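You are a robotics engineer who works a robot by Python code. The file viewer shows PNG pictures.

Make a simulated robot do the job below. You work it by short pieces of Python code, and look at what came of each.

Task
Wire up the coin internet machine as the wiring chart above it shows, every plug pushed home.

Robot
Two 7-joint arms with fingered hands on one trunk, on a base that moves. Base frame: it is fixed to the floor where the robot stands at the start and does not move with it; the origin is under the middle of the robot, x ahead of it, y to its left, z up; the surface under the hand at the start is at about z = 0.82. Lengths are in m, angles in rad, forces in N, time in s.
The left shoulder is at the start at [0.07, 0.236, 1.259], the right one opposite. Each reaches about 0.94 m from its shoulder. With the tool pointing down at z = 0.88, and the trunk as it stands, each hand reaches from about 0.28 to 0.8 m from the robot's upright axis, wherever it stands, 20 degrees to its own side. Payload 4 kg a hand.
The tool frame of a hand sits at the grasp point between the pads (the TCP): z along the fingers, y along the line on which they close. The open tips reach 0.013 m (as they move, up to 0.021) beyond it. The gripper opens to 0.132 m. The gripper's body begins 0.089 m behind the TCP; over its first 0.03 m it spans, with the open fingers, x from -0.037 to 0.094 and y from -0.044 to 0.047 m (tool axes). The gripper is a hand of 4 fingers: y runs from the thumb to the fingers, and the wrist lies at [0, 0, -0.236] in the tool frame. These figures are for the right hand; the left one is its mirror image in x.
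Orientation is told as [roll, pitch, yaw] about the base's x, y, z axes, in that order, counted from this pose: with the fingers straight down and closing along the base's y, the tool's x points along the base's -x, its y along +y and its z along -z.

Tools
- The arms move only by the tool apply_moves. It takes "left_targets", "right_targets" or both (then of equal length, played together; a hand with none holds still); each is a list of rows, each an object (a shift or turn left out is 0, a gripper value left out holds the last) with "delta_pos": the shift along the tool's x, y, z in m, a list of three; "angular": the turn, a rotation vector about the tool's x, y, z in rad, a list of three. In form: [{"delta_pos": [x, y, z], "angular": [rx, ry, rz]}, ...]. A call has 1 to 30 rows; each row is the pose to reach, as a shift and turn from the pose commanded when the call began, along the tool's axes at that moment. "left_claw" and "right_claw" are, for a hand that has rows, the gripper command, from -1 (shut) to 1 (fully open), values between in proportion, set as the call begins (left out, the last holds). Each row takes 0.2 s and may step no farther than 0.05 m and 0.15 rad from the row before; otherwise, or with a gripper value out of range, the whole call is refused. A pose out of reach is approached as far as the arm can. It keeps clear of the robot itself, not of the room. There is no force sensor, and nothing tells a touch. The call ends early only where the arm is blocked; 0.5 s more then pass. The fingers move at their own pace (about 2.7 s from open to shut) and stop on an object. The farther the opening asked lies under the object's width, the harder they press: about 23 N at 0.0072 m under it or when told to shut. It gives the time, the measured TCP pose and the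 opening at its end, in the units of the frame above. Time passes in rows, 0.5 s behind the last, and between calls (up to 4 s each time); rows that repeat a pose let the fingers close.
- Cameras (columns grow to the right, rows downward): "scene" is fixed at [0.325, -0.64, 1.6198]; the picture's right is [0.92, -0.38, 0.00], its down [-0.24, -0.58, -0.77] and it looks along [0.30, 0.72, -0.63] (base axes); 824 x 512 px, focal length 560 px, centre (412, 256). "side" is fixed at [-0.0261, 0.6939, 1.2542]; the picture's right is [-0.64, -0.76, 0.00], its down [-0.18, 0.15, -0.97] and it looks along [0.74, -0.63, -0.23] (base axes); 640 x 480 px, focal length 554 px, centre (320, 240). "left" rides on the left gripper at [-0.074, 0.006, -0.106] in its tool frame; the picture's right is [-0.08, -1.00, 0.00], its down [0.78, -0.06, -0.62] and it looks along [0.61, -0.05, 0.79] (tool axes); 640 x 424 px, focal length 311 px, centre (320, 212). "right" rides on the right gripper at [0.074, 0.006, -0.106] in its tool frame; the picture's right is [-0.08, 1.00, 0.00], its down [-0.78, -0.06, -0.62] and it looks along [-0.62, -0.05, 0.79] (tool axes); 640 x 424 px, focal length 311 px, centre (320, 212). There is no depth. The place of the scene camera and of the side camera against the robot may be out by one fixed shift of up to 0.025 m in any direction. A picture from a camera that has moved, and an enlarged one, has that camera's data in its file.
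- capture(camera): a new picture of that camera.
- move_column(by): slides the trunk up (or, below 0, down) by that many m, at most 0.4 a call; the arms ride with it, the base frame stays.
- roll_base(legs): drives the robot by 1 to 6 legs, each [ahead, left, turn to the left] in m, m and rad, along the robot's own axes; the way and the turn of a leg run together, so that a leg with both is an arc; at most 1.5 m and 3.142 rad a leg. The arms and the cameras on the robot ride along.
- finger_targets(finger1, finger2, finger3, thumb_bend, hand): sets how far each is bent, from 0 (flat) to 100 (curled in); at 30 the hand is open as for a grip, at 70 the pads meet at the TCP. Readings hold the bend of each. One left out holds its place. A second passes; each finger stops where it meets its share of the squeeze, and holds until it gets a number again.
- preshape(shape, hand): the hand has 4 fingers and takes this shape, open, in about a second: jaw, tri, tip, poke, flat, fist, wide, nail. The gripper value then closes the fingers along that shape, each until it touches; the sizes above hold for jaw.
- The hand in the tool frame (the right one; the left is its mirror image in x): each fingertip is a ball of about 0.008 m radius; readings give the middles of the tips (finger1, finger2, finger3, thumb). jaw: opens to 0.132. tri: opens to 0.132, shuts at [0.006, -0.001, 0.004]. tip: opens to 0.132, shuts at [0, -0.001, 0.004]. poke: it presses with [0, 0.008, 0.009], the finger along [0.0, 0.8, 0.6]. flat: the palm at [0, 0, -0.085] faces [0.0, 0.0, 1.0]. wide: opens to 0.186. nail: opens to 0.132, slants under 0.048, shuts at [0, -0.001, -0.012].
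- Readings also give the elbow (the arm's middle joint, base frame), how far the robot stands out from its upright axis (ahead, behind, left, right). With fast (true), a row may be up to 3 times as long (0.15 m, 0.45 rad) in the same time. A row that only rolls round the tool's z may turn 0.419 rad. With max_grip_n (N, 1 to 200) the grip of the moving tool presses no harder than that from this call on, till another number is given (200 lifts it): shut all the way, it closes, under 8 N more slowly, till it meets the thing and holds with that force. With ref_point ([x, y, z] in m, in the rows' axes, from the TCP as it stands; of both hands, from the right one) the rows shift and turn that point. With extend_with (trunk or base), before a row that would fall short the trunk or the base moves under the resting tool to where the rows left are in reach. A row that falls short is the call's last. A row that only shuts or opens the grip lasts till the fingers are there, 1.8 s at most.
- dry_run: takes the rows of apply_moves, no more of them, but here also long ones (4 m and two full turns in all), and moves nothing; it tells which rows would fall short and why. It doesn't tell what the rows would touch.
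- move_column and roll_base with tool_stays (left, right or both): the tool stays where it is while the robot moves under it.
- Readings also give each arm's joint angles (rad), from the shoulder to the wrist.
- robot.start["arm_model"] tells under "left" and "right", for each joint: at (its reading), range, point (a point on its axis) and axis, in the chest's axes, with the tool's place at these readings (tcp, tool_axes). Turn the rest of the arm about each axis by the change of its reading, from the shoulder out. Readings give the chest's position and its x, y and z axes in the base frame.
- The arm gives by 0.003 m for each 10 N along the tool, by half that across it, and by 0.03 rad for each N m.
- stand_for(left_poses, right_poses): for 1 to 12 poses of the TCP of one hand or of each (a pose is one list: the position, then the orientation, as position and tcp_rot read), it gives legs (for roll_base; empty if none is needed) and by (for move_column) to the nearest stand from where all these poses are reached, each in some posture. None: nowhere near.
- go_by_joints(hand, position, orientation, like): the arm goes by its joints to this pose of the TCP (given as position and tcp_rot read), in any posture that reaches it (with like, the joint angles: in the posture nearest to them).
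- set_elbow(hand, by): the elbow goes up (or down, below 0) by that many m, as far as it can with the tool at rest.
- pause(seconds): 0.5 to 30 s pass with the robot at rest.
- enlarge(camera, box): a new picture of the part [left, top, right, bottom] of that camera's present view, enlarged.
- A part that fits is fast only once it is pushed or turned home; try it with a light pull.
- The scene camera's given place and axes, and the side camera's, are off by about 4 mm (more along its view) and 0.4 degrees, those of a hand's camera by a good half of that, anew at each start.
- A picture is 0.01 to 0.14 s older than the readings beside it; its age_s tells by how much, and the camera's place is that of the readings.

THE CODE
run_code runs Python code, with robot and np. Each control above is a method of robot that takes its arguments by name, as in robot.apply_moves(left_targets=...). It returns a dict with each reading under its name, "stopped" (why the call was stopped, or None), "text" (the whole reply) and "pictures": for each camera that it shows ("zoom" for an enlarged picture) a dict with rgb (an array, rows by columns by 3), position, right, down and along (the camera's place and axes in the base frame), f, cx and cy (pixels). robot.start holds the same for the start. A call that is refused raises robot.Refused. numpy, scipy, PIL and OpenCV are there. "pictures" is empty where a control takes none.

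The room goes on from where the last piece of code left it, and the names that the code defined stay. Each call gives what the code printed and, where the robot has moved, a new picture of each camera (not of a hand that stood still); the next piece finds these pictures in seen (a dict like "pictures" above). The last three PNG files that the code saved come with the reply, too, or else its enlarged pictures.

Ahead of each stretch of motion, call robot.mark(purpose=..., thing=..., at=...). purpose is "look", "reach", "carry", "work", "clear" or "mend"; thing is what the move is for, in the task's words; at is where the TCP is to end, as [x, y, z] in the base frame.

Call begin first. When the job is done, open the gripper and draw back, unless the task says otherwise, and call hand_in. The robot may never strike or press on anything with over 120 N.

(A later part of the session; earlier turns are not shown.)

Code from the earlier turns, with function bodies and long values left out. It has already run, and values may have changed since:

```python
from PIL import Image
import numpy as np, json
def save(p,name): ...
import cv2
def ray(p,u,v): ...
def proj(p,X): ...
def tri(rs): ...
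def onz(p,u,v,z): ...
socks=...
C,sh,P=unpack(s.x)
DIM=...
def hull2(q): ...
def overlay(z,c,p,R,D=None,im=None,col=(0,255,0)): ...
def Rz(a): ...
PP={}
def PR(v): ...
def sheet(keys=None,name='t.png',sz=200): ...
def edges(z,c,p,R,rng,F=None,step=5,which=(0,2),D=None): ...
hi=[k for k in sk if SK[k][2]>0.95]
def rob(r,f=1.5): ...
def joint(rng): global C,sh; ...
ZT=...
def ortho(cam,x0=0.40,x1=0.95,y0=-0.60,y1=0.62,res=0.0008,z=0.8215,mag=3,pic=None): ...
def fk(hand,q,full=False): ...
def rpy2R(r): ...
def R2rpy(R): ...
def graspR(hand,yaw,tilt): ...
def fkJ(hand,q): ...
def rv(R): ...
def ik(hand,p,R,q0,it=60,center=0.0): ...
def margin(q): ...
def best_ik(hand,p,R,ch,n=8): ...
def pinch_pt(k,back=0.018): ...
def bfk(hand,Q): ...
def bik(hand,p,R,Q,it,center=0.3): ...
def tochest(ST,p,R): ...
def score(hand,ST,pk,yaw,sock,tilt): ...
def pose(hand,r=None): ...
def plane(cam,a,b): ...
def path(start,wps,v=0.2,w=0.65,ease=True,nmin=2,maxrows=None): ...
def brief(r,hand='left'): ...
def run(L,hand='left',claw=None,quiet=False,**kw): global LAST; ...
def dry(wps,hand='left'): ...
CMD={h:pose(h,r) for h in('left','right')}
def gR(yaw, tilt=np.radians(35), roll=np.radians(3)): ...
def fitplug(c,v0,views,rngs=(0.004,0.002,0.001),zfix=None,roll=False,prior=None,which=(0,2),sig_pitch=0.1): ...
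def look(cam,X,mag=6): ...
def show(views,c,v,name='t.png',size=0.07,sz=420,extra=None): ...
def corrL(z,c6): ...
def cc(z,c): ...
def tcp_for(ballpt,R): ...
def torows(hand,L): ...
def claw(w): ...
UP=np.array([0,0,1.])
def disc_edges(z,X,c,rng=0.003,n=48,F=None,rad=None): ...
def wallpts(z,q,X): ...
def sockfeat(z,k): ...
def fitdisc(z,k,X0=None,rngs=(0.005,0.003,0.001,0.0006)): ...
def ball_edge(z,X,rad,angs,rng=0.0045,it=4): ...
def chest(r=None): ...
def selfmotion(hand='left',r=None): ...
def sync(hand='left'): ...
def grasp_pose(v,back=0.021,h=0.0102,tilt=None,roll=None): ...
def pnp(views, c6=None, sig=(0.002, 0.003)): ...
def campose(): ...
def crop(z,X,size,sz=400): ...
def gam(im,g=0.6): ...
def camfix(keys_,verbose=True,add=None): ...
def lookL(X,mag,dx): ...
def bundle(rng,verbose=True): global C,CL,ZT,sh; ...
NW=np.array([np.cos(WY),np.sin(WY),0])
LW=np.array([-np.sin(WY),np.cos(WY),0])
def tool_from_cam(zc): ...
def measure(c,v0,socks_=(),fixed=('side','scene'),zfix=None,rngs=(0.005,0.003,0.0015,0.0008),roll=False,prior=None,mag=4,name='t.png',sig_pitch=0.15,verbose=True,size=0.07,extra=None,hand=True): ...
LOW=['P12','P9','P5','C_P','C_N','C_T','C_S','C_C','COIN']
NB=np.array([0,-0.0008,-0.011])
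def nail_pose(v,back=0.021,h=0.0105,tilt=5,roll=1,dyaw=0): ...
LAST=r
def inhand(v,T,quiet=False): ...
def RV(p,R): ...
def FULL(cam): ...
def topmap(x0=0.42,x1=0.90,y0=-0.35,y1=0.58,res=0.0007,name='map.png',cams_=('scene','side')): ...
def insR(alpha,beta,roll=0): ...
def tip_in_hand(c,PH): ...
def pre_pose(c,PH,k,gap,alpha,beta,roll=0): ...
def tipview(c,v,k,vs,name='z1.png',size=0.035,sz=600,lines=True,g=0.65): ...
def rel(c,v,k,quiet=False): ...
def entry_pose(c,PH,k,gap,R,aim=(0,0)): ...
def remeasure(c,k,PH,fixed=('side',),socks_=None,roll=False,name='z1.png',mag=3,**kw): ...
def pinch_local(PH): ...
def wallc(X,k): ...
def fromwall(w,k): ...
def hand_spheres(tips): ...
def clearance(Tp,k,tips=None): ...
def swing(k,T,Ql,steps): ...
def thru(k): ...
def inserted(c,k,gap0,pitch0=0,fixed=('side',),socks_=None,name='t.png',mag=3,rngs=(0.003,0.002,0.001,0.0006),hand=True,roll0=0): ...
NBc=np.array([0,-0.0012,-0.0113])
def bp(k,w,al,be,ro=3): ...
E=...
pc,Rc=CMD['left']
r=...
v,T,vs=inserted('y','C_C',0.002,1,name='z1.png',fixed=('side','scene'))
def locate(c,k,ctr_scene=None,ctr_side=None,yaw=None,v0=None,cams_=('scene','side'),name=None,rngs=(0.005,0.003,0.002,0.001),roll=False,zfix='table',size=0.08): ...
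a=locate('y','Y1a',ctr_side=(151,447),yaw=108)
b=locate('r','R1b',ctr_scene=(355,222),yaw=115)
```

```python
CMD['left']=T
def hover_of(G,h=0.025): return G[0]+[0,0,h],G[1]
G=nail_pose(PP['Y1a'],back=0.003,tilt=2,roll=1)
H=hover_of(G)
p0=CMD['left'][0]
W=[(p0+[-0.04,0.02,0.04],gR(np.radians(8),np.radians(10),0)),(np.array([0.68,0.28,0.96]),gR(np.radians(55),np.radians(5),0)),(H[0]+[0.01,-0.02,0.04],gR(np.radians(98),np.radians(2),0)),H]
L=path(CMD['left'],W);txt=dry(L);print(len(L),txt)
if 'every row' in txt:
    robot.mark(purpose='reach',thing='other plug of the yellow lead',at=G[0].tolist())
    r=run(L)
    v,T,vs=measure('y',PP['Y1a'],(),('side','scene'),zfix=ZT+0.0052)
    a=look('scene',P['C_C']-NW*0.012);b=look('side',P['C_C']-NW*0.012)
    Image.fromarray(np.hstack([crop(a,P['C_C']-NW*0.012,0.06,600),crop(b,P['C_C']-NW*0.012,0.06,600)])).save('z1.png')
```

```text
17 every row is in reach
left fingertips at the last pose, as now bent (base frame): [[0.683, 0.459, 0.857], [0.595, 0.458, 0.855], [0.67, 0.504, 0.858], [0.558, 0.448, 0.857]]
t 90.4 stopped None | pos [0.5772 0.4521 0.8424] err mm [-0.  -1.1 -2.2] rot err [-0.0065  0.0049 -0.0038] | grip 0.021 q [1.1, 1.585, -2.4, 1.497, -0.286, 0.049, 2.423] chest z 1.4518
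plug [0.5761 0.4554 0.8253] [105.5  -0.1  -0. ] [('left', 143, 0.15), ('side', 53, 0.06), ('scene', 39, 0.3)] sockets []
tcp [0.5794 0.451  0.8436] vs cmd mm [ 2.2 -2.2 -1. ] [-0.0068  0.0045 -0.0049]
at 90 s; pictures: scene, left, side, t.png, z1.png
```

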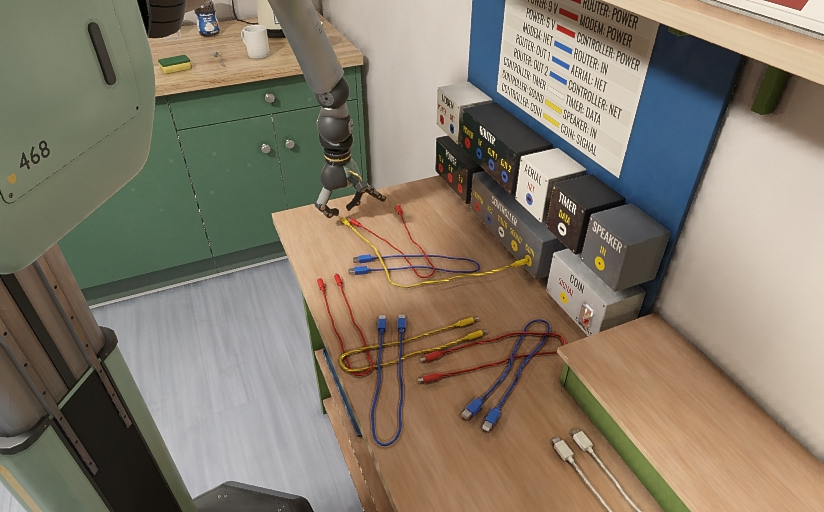

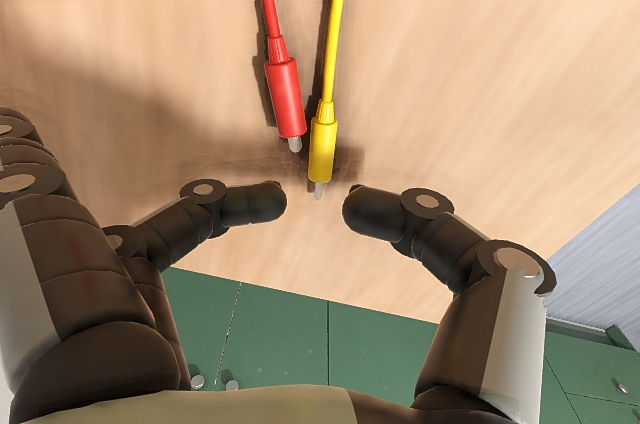

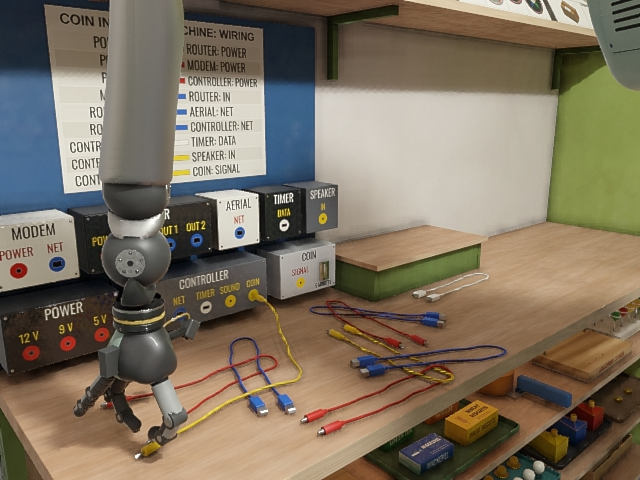

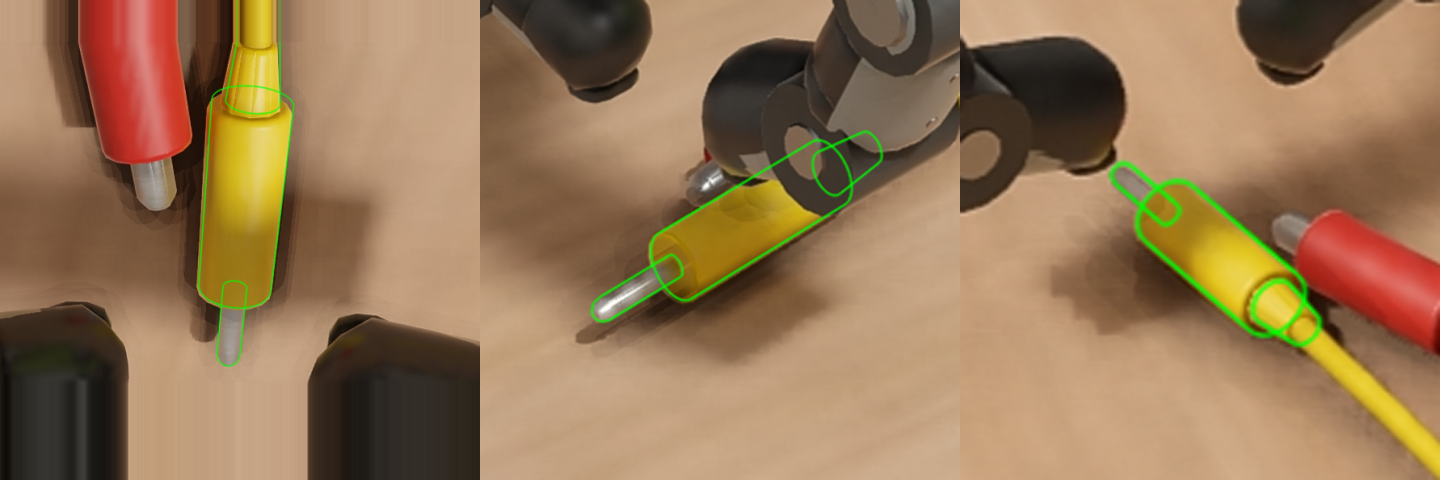

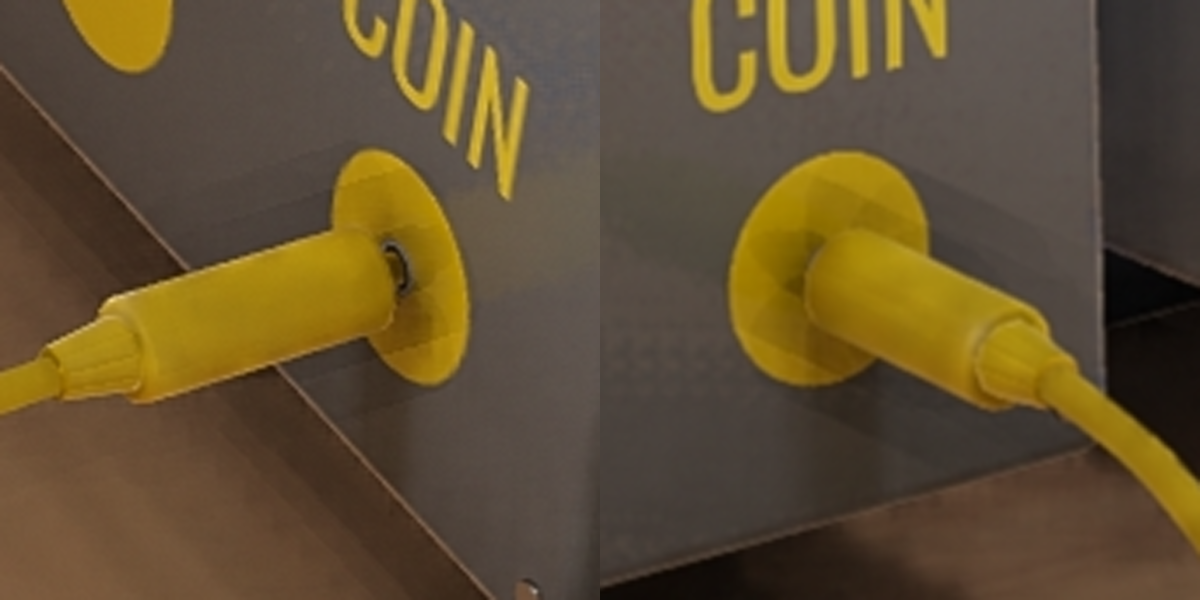

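```python
PP['Y1a']=v;CMD['left']=T
G=nail_pose(v,back=0.003,h=0.0093,tilt=2,roll=1)
r=run(path(CMD['left'],[G],v=0.05),quiet=True)
r=run([G]*4,claw=-1.0,max_grip_n=5);print(r['left_fingertips'])
a=look('left',G[0]+G[1]@NB,3)
d=np.array([np.cos(v[3]),np.sin(v[3]),0]);lf=np.array([-d[1],d[0],0])
G2=(G[0]+lf*0.04+d*0.004,G[1])
robot.mark(purpose='carry',thing='other plug of the yellow lead, clear of the red plug',at=G2[0].tolist())
r=run(path(CMD['left'],[(G[0]+lf*0.008+UP*0.004,G[1]),(G2[0]-lf*0.006+UP*0.004,G[1]),(G2[0]+UP*0.001,G[1])],v=0.07))
G3=(G2[0]-d*0.021+UP*0.004,G[1])
robot.mark(purpose='reach',thing='other plug of the yellow lead',at=G3[0].tolist())
r=run([(G2[0]+UP*0.002,G[1])]*2+[(G2[0]-d*0.007+UP*0.004,G[1]),(G2[0]-d*0.016+UP*0.004,G[1]),G3],claw=claw(0.021),max_grip_n=200)
v0=v.copy();v0[:3]+=lf*0.04+d*0.004
v,T,vs=measure('y',v0,(),('side','scene'),zfix=ZT+0.0052);save(a,'z1.png')
```

```text
t 93.9 stopped None | pos [0.5764 0.4546 0.8196] err mm [-1.3  1.5  1.2] rot err [ 0.0071 -0.01    0.0055] | grip 0.0048 q [0.922, 1.503, -2.325, 1.44, -0.182, 0.044, 2.489] chest z 1.4517
[[-0.0237, 0.0952, -0.0051], [0.0, 0.0092, -0.0119], [0.0236, 0.0921, -0.0045], [0.0004, -0.0138, -0.0126]]
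t 95.4 stopped None | pos [0.5352 0.4489 0.8217] err mm [-2.9  2.6  2.3] rot err [ 0.0095 -0.0114  0.0054] | grip 0.0048 q [0.88, 1.541, -2.339, 1.555, -0.124, -0.052, 2.478] chest z 1.4517
t 96.8 stopped None | pos [0.5426 0.4286 0.8224] err mm [-1.2  2.6  0. ] rot err [ 0.0049 -0.0023  0.0058] | grip 0.0204 q [0.906, 1.543, -2.302, 1.588, -0.192, -0.075, 2.482] chest z 1.4517
plug [0.5334 0.4467 0.8258] [116.2  -0.5  -0. ] [('left', 163, 0.13), ('side', 77, 0.14), ('scene', 32, 0.44)] sockets []
tcp [0.5425 0.4265 0.8242] vs cmd mm [-1.3  0.4  1.8] [ 0.0048 -0.0022  0.0053]
at 97 s; pictures: scene, left, side, t.png, z1.png
```

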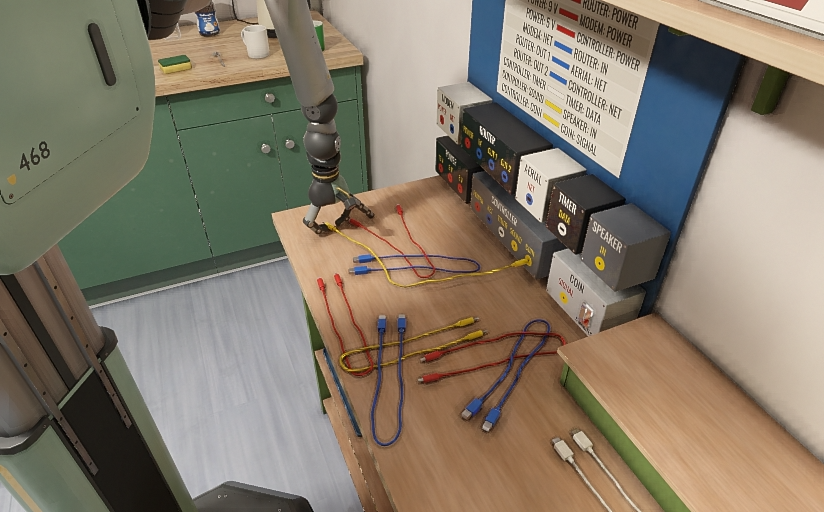

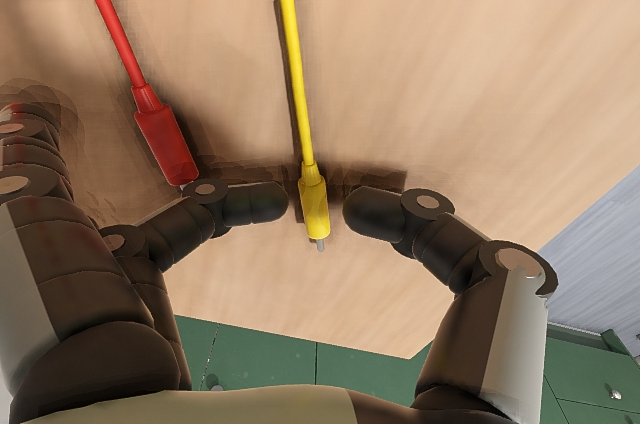

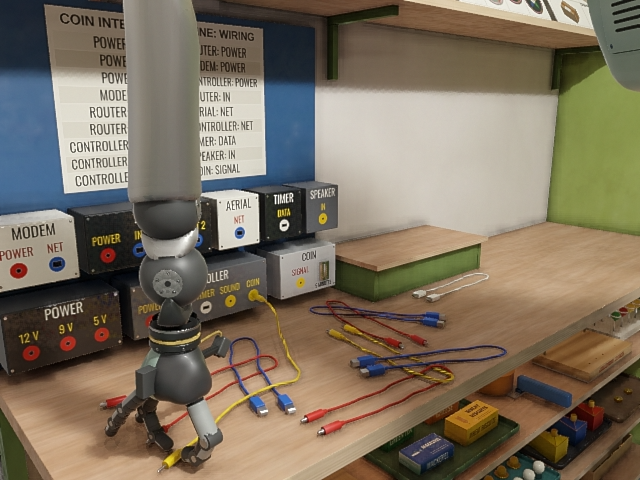

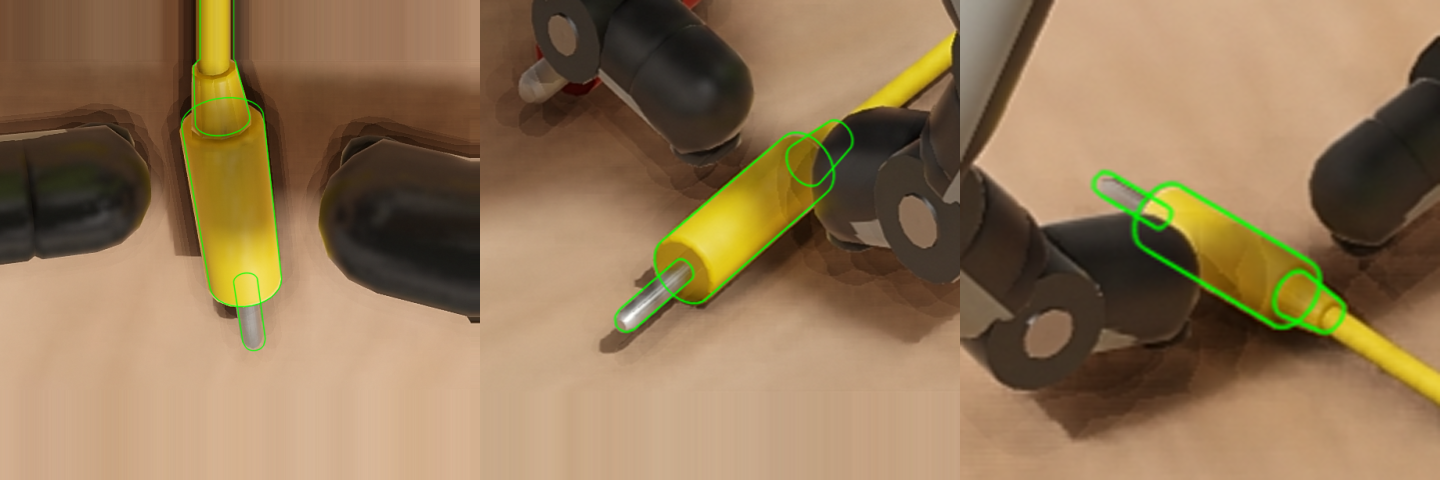

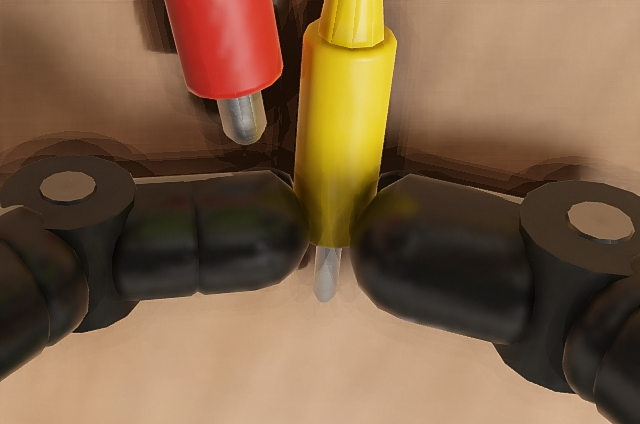

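```python
PP['Y1a']=v;CMD['left']=T
G=nail_pose(v,back=0.024,h=0.0093,tilt=2,roll=1)
r=run(path(CMD['left'],[G],v=0.03,w=0.4,nmin=3),quiet=True)
r=run([G]*4,claw=-1.0,max_grip_n=5);print(r['left_fingertips'])
robot.mark(purpose='carry',thing='other plug of the yellow lead to COIN: SIGNAL',at=(G[0]+[0,0,0.03]).tolist())
r=run([(G[0]+[0,0,z_],G[1]) for z_ in(0.006,0.014,0.022,0.03)])
def held(c,back,name='t.png',fixed=('side','scene'),zloc=-0.0055):
    Tn=pose('left');v0=RV(Tn[0]+Tn[1]@np.array([back,-0.0014,zloc]),Tn[1])
    if c in'ry': v0[5]=0
    else: v0=RV(v0[:3],Tn[1]@np.diag([1,-1,-1.]))
    v,T,vs=measure(c,v0,LOW+hi,fixed,mag=3,rngs=(0.003,0.002,0.001,0.0006),sig_pitch=0.15,name=name,roll=c in'bw')
    return v,T,inhand(v,T)
v,T,PH=held('y',0.024)
a=look('scene',np.array([0.82,-0.13,0.885]),5);b=look('side',np.array([0.82,-0.13,0.885]),6)
save(a,'z1.png');save(b,'z2.png')
```

```text
t 100.3 stopped None | pos [0.544  0.4297 0.8191] err mm [-0.7  3.7  0.7] rot err [ 0.0038 -0.0143  0.0019] | grip 0.0054 q [0.883, 1.525, -2.292, 1.569, -0.176, -0.072, 2.674] chest z 1.4518
[[-0.0229, 0.0952, -0.0065], [0.0003, 0.0086, -0.0109], [0.0232, 0.092, -0.0043], [0.0007, -0.0144, -0.0139]]
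t 101.5 stopped None | pos [0.544  0.4278 0.8464] err mm [-0.7  1.8 -2. ] rot err [-0.0015 -0.0013 -0.0006] | grip 0.0044 q [0.923, 1.63, -2.231, 1.648, -0.284, -0.072, 2.613] chest z 1.4517
plug [0.5337 0.4459 0.8543] [116.5   0.7  -0. ] [('left', 81, 0.18), ('side', 65, 0.2), ('scene', 24, 0.29)] sockets []
tcp [0.5458 0.4258 0.8484] vs cmd mm [ 1.  -0.2 -0. ] [-0.0012 -0.0006 -0.0002]
in hand: shoulder [23.6 -1.9 -5.1] axis at pinch (y,z) mm [-1.7 -6.2] nose-down 2.6 yaw(to fingers) -0.4
at 102 s; pictures: scene, left, side, t.png, z1.png, z2.png
```

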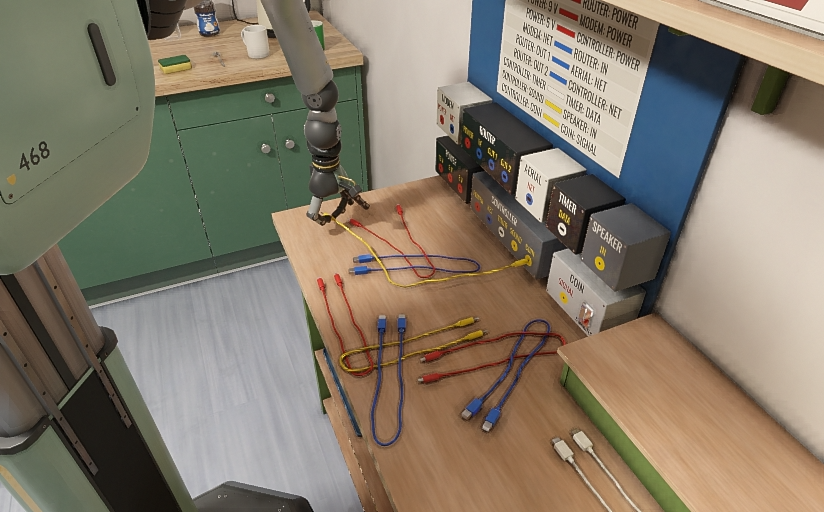

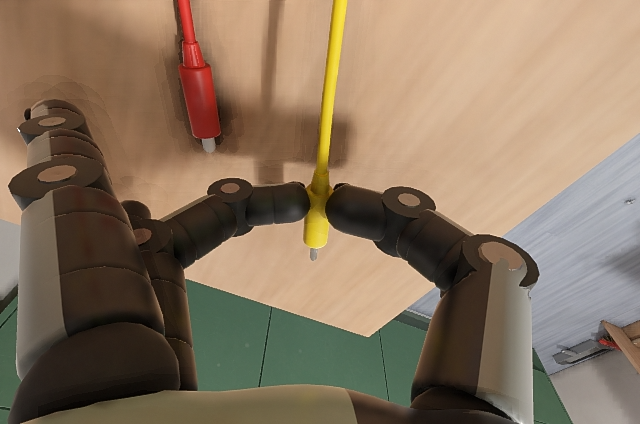

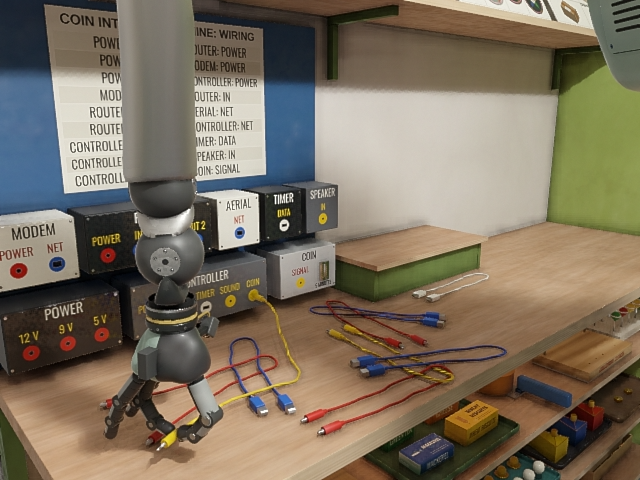

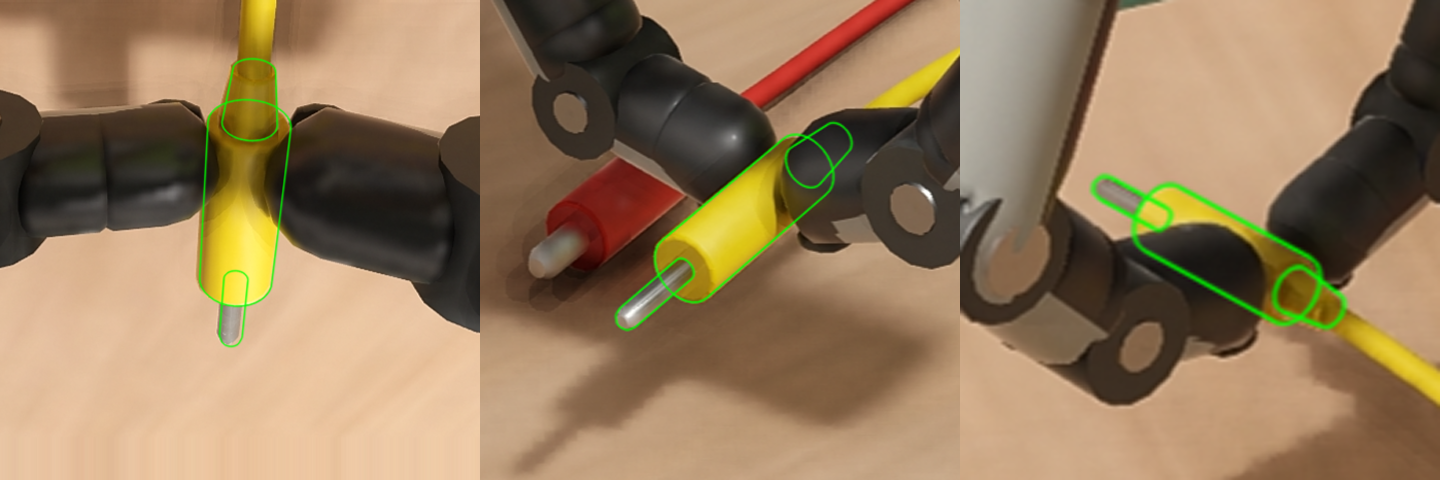

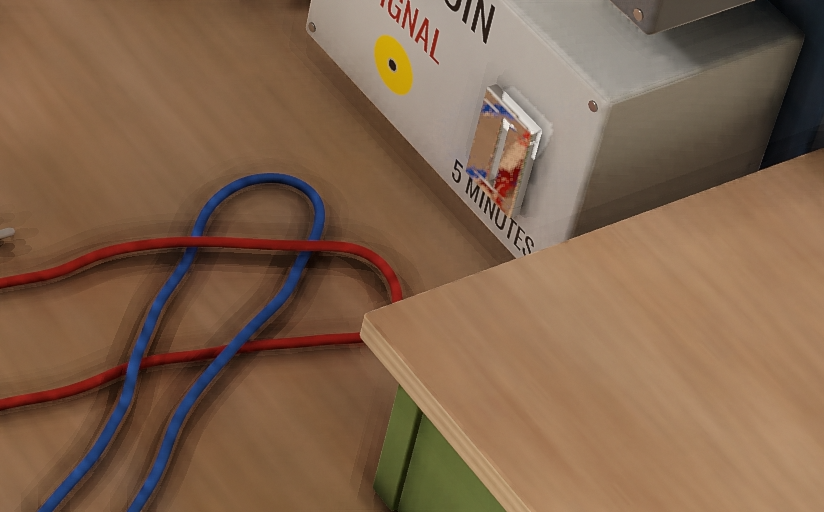

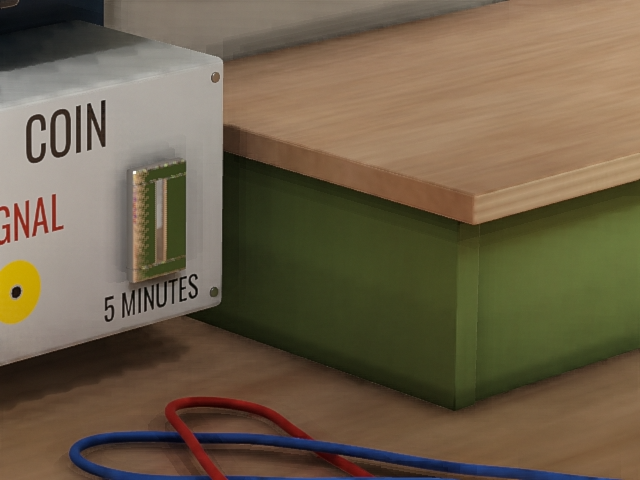

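```python
print('riser corner',tri([ray(a,364,314),ray(b,474,195)]),'plate',tri([ray(a,488,88),ray(b,133,172)]),tri([ray(a,510,218),ray(b,186,274)]))
CMD['left']=T
PRE=pre_pose('y',PH,'COIN',0.008,8,4,3)
print('clear at 5 mm in',clearance(entry_pose('y',PH,'COIN',-0.005,PRE[1]),'COIN'))
p0=T[0]
W=[(p0+[0.02,-0.02,0.06],gR(np.radians(100),np.radians(5),0)),(np.array([0.68,0.25,0.96]),gR(np.radians(45),np.radians(8),0)),(np.array([0.775,0.06,0.94]),gR(np.radians(5),np.radians(8),0)),(PRE[0]+[-0.03,0.01,0.015],insR(8,3,3)),PRE]
L=path(CMD['left'],W,v=0.17);txt=dry(L);print(len(L),txt)
if 'every row' in txt:
    robot.mark(purpose='carry',thing='other plug of the yellow lead to COIN: SIGNAL',at=PRE[0].tolist())
    r=run(L);print(r['left_fingertips'])
    v,T,PH=remeasure('y','COIN',PH,fixed=('side','scene'))
```

```text
riser corner (array([ 0.7731, -0.1613,  0.9091]), [np.float64(0.0003249273575544399), np.float64(0.000324927357554222)]) plate (array([ 0.8768, -0.0856,  0.9088]), [np.float64(0.00027216553157589316), np.float64(0.0002721655315757993)]) (array([ 0.8773, -0.1116,  0.8643]), [np.float64(0.0008703285847955954), np.float64(0.0008703285847956508)])
clear at 5 mm in (np.float64(0.002950739825109709), 8)
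23 every row is in reach
left fingertips at the last pose, as now bent (base frame): [[0.805, -0.12, 0.865], [0.831, -0.039, 0.871], [0.852, -0.113, 0.866], [0.832, -0.015, 0.871]]
t 107.1 stopped None | pos [ 0.8337 -0.0308  0.8604] err mm [-1.4  1.3 -1.6] rot err [ 0.0039  0.0023 -0.001 ] | grip 0.0041 q [1.115, 0.614, -1.693, 0.784, -0.899, -0.058, 0.754] chest z 1.4506
[[-0.0221, 0.0918, -0.0033], [0.0003, 0.0089, -0.0107], [0.0229, 0.0821, 0.0018], [0.0009, -0.0126, -0.0119]]
plug [ 0.8559 -0.0311  0.8675] [-3.  -4.1 -0. ] [('left', 90, 0.17), ('side', 16, 0.29), ('scene', 13, 0.11)] sockets ['C_C']
tcp [ 0.8334 -0.0318  0.8597] vs cmd mm [-1.7  0.3 -2.3] [ 0.0033  0.0014 -0.0013]
in hand: shoulder [23.3 -1.3 -4.7] axis at pinch (y,z) mm [-1.5 -6.3] nose-down 3.8 yaw(to fingers) 0.5
tip gap 9.9  tip off (left,up) -0.06 -3.81 | axis hits wall at (left,up) -0.82 -3.10 | shoulder gap 23.9 | nose-up 4.1 left -4.3 roll -0.0
at 107 s; pictures: scene, left, side, z1.png
```

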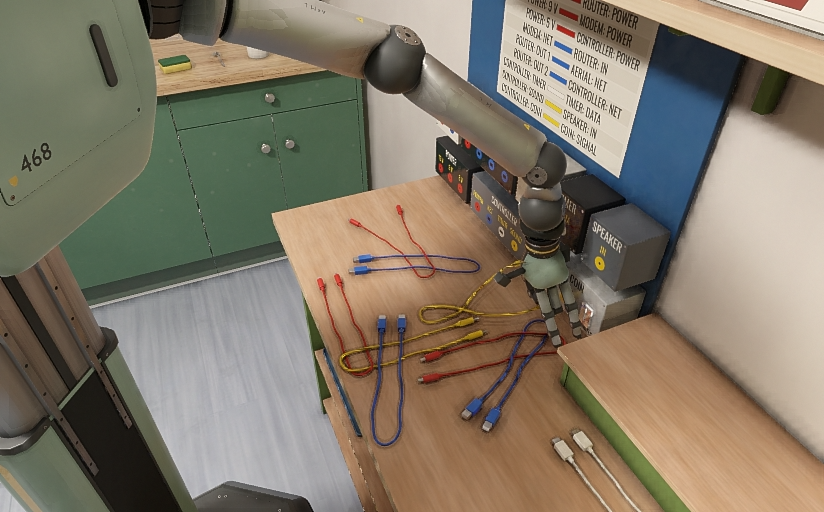

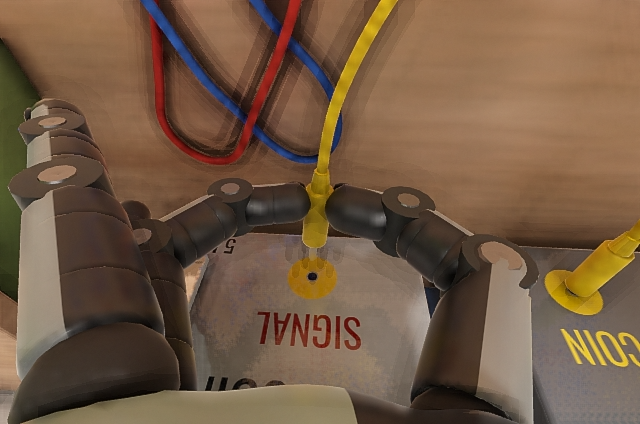

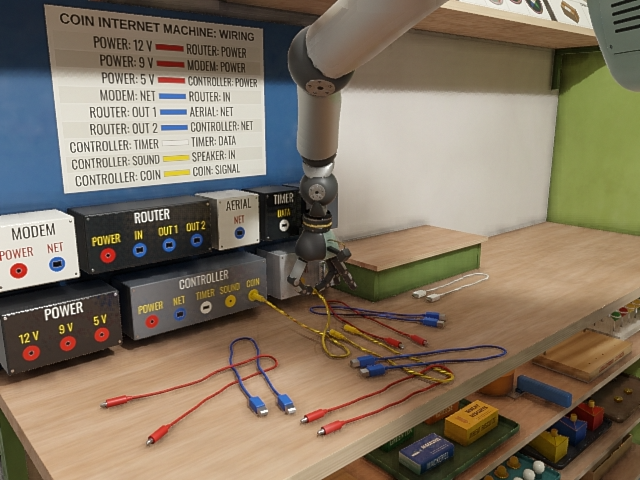

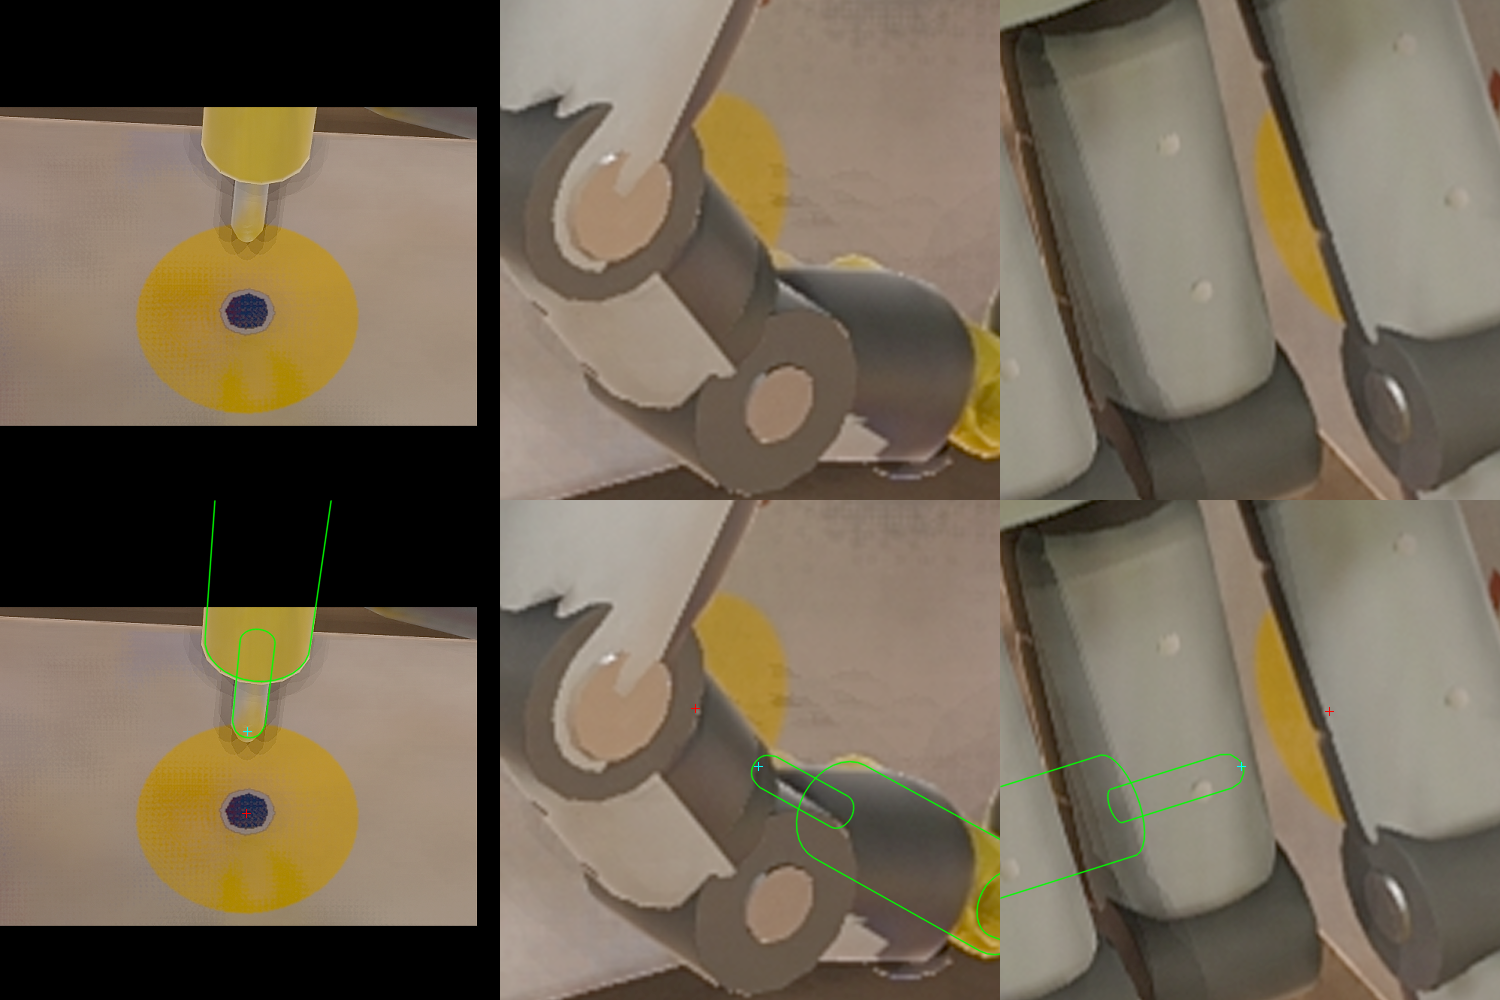

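```python
import inspect
v,T,PH=remeasure('y','COIN',PH,fixed=('side','scene'))
print(LAST['left_fingertips'])
for al,be in((8,4),(7,3),(6,2),(5,2),(4,0)):
    for gap in(0.001,-0.003,-0.005,-0.007):
        E=entry_pose('y',PH,'COIN',gap,insR(al,be,3));print(al,be,gap,clearance(E,'COIN'))
```

```text
plug [ 0.8558 -0.0313  0.8674] [-3.1 -3.7  0. ] [('left', 81, 0.15), ('side', 16, 0.31), ('scene', 11, 0.12)] sockets ['C_C', 'COIN']
tcp [ 0.8332 -0.0319  0.8598] vs cmd mm [-1.9  0.1 -2.2] [ 0.0036  0.0015 -0.0014]
in hand: shoulder [23.4 -1.3 -4.6] axis at pinch (y,z) mm [-1.5 -6.3] nose-down 4.2 yaw(to fingers) 0.5
tip gap 10.0  tip off (left,up) -0.25 -3.96 | axis hits wall at (left,up) -1.01 -3.32 | shoulder gap 23.9 | nose-up 3.7 left -4.4 roll 0.0
[[-0.0221, 0.0918, -0.0033], [0.0003, 0.0089, -0.0107], [0.0229, 0.0821, 0.0018], [0.0009, -0.0126, -0.0119]]
8 4 0.001 (np.float64(0.008866542243186117), 8)
8 4 -0.003 (np.float64(0.004866542243186058), 8)
8 4 -0.005 (np.float64(0.0028665422431861393), 8)
8 4 -0.007 (np.float64(0.0008665422431861098), 8)
7 3 0.001 (np.float64(0.007927730096329183), 8)
7 3 -0.003 (np.float64(0.003927730096329152), 8)
7 3 -0.005 (np.float64(0.0019277300963291381), 8)
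7 3 -0.007 (np.float64(-7.226990367087752e-05), 8)
6 2 0.001 (np.float64(0.006975680225031549), 8)
6 2 -0.003 (np.float64(0.0029756802250315677), 8)
6 2 -0.005 (np.float64(0.0009756802250315225), 8)
6 2 -0.007 (np.float64(-0.0010243197749685226), 8)
5 2 0.001 (np.float64(0.005330021354030344), 8)
5 2 -0.003 (np.float64(0.0013300213540303474), 8)
5 2 -0.005 (np.float64(-0.0006699786459697064), 8)
5 2 -0.007 (np.float64(-0.00266997864596965), 8)
4 0 0.001 (np.float64(0.0050386715732173674), 10)
4 0 -0.003 (np.float64(0.001038671573217475), 10)
4 0 -0.005 (np.float64(-0.0009613284267825269), 10)
4 0 -0.007 (np.float64(-0.0029613284267825286), 10)
at 107 s; pictures: z1.png
```

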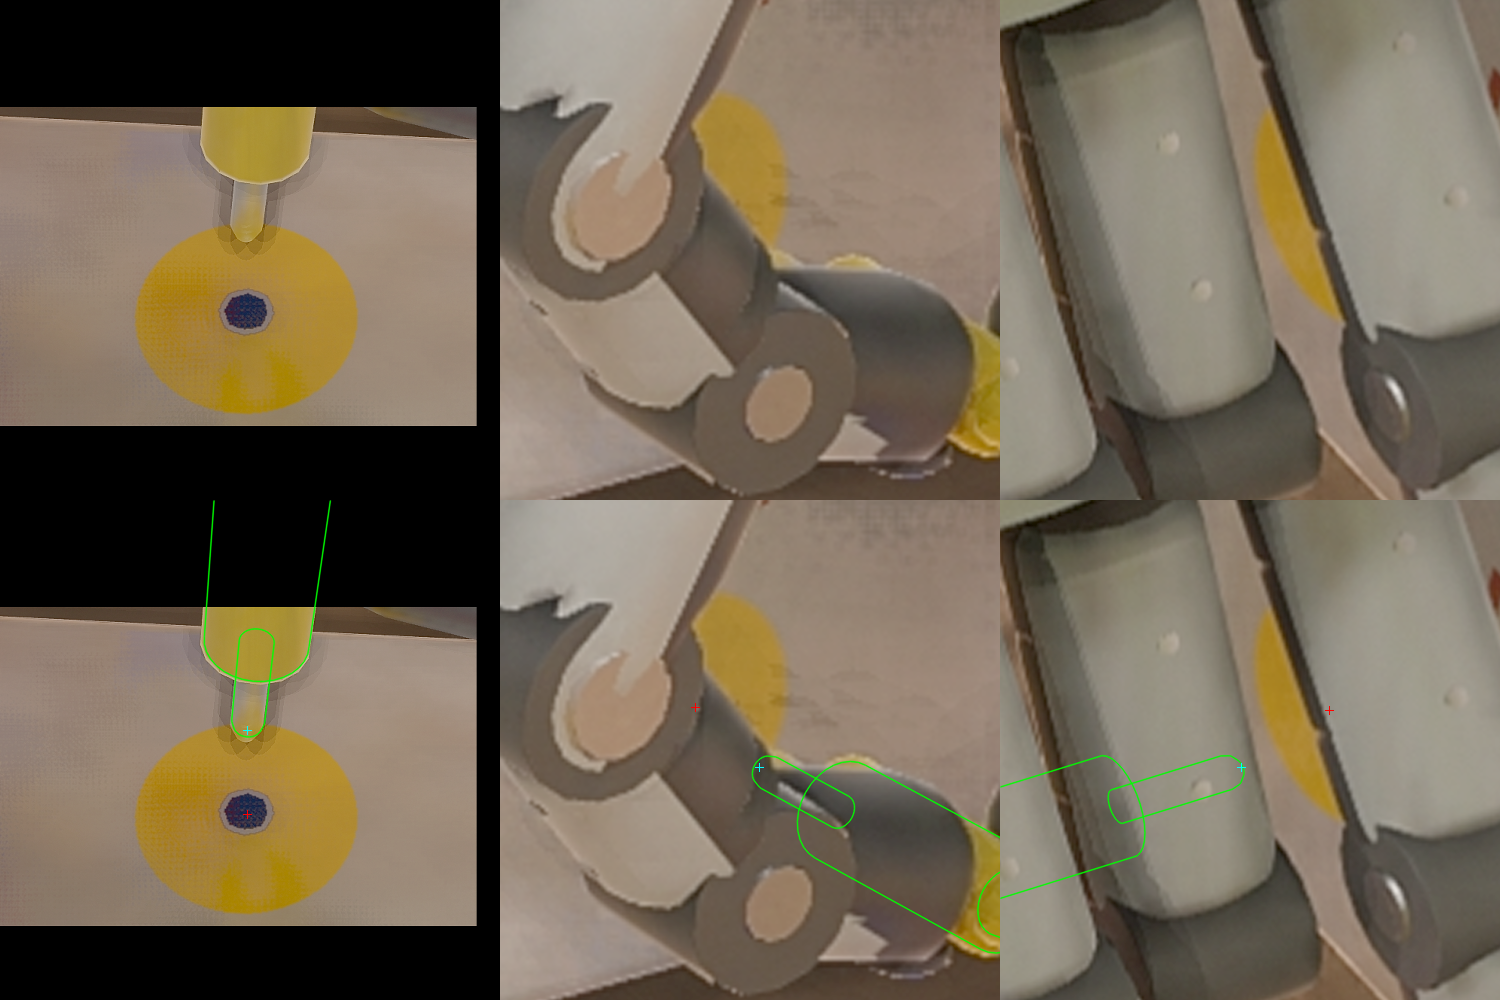

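```python
CMD['left']=T
R=insR(7.5,3.5,3)
E=entry_pose('y',PH,'COIN',0.002,R)
robot.mark(purpose='carry',thing='yellow plug to COIN SIGNAL socket',at=entry_pose('y',PH,'COIN',-0.005,R)[0].tolist())
run(path(CMD['left'],[E],v=0.02,nmin=3))
v,T,PH=remeasure('y','COIN',PH,fixed=('side',))
```

```text
t 108.3 stopped None | pos [ 0.8399 -0.0287  0.8644] err mm [-1.2  3.1  0.5] rot err [-0.0052 -0.0031 -0.0015] | grip 0.0041 q [1.122, 0.607, -1.689, 0.75, -0.908, -0.033, 0.742] chest z 1.4506
plug [ 0.8626 -0.0295  0.8728] [-2.6 -4.1  0. ] [('left', 84, 0.19), ('side', 14, 0.29)] sockets ['C_C']
tcp [ 0.8398 -0.0303  0.8653] vs cmd mm [-1.3  1.5  1.4] [-0.0053 -0.0038 -0.0016]
in hand: shoulder [23.6 -1.3 -4.5] axis at pinch (y,z) mm [-1.5 -6. ] nose-down 3.6 yaw(to fingers) 0.6
tip gap 3.1  tip off (left,up) 1.57 1.52 | axis hits wall at (left,up) 1.36 1.74 | shoulder gap 17.1 | nose-up 4.1 left -3.9 roll 0.0
at 108 s; pictures: scene, left, side, z1.png
```

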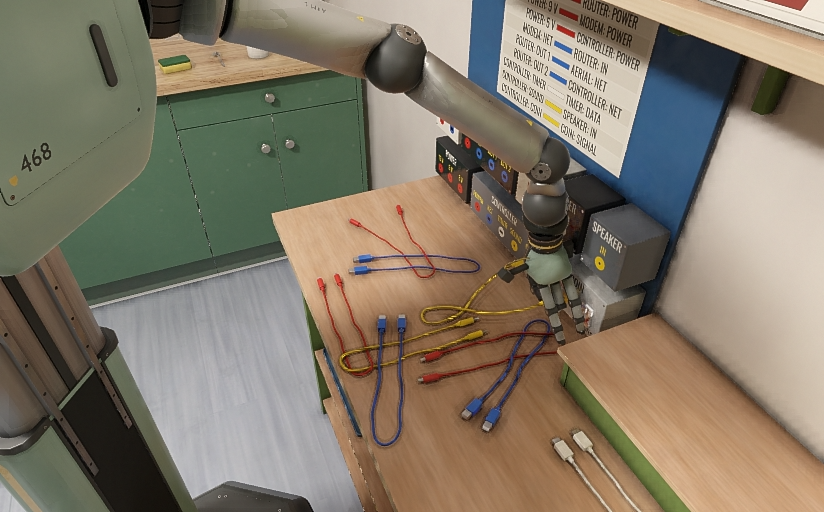

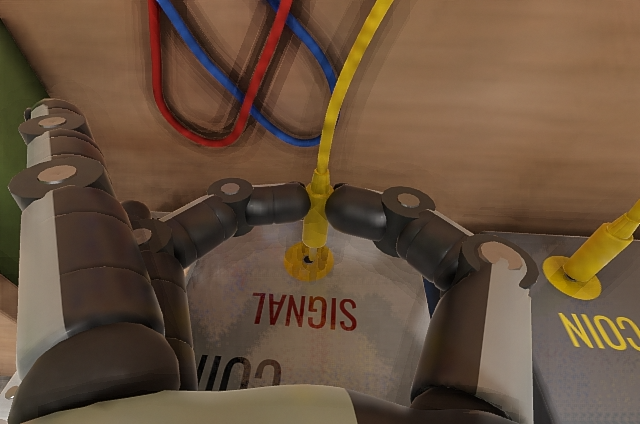

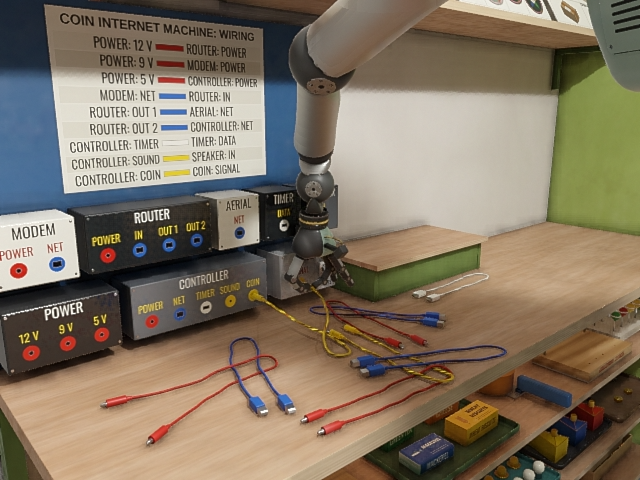

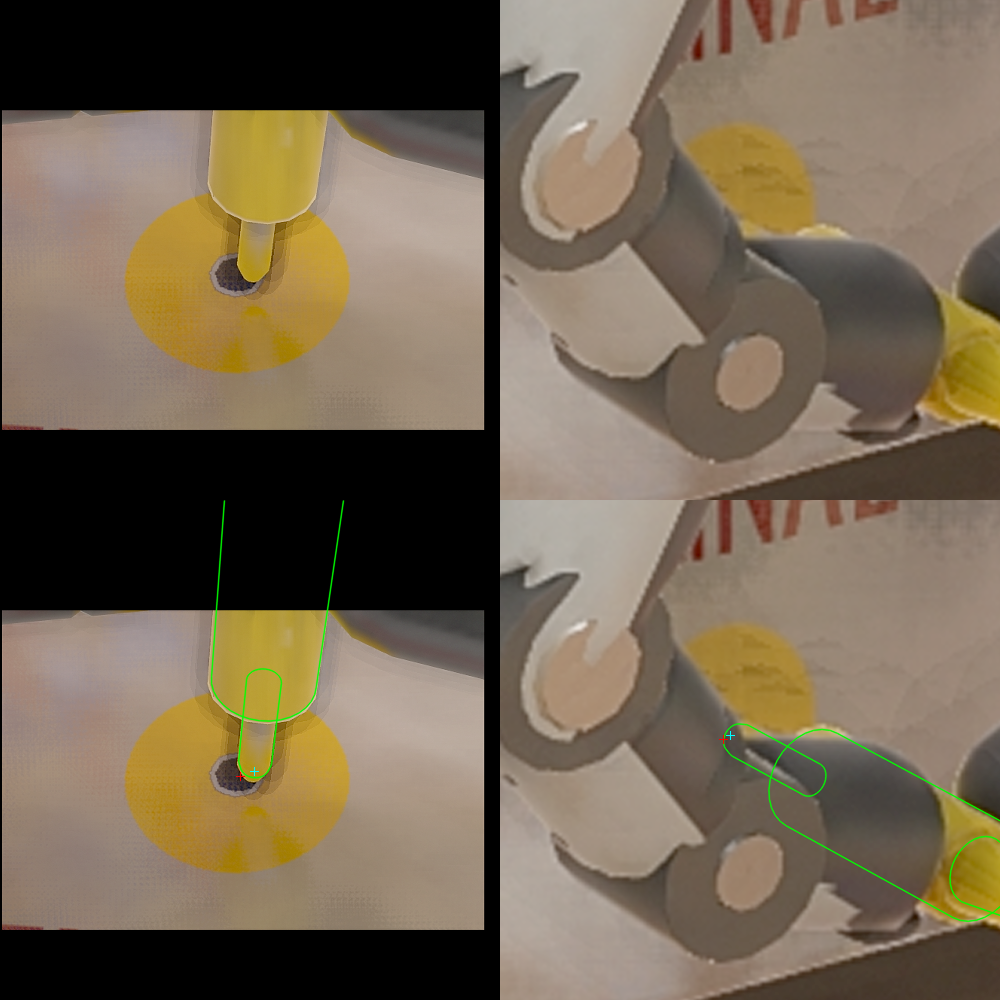

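```python
z=lookL(P['COIN'],3.5,np.zeros(6));f=fitdisc(z,'COIN');print(wallc(f[0],'COIN'),f[1],len(f[2]),f[3])
im=z['rgb'].copy()
for q in f[2]: cv2.circle(im,(int(q[0]),int(q[1])),2,(0,255,0),-1)
Image.fromarray(im).save('a.png');print(im.shape)
```

```text
[-0.     -0.      0.0002] 0.0118019363237328 26 6.619082269704478e-05
(424, 640, 3)
at 108 s; pictures: a.png
```

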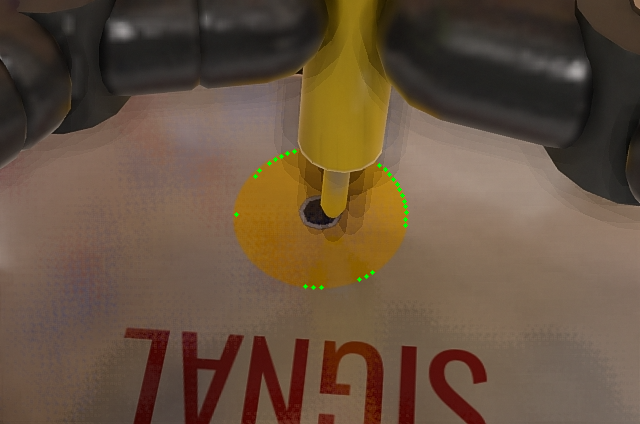

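```python
_sockfeat0=sockfeat
def sockfeat(z,k):
    c=socks[k][2]
    if c=='w': return _sockfeat0(z,k)
    x=cv2.GaussianBlur(z['rgb'],(0,0),0.8).astype(float);ch=(x+4)/(x+4).sum(2,keepdims=True)
    a=np.linspace(0,2*np.pi,72,endpoint=False);U=np.outer(np.cos(a),LW)+np.outer(np.sin(a),UP)
    def med(r):
        q=proj(z,P[k]+U*r);ok=(q[:,0]>1)&(q[:,1]>1)&(q[:,0]<x.shape[1]-2)&(q[:,1]<x.shape[0]-2)
        if ok.sum()<10: return None
        return np.median(ch[q[ok,1].astype(int),q[ok,0].astype(int)],axis=0)
    i,o=med(0.009),med(0.015)
    if i is None or o is None or np.linalg.norm(i-o)<0.06: return _sockfeat0(z,k)
    d=i-o;return (ch-(o+0.45*d))@d/(d@d)
z=lookL(P['COIN'],3.5,np.zeros(6));f=fitdisc(z,'COIN');print(wallc(f[0],'COIN'),f[1],len(f[2]),f[3])
v,T,PH=remeasure('y','COIN',PH,fixed=('side',))
```

```text
[-0.     -0.0001  0.0001] 0.012083184682180018 60 4.500544566126861e-05
plug [ 0.8626 -0.0291  0.8729] [-2.5 -3.9  0. ] [('left', 80, 0.19), ('side', 16, 0.27)] sockets ['C_C', 'COIN']
tcp [ 0.8402 -0.0299  0.8651] vs cmd mm [-0.9  1.9  1.2] [-0.0046 -0.004  -0.0019]
in hand: shoulder [23.2 -1.3 -4.8] axis at pinch (y,z) mm [-1.5 -6.4] nose-down 3.9 yaw(to fingers) 0.4
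tip gap 3.2  tip off (left,up) 2.00 1.52 | axis hits wall at (left,up) 1.79 1.73 | shoulder gap 17.1 | nose-up 3.9 left -3.8 roll 0.0
at 108 s; pictures: z1.png
```

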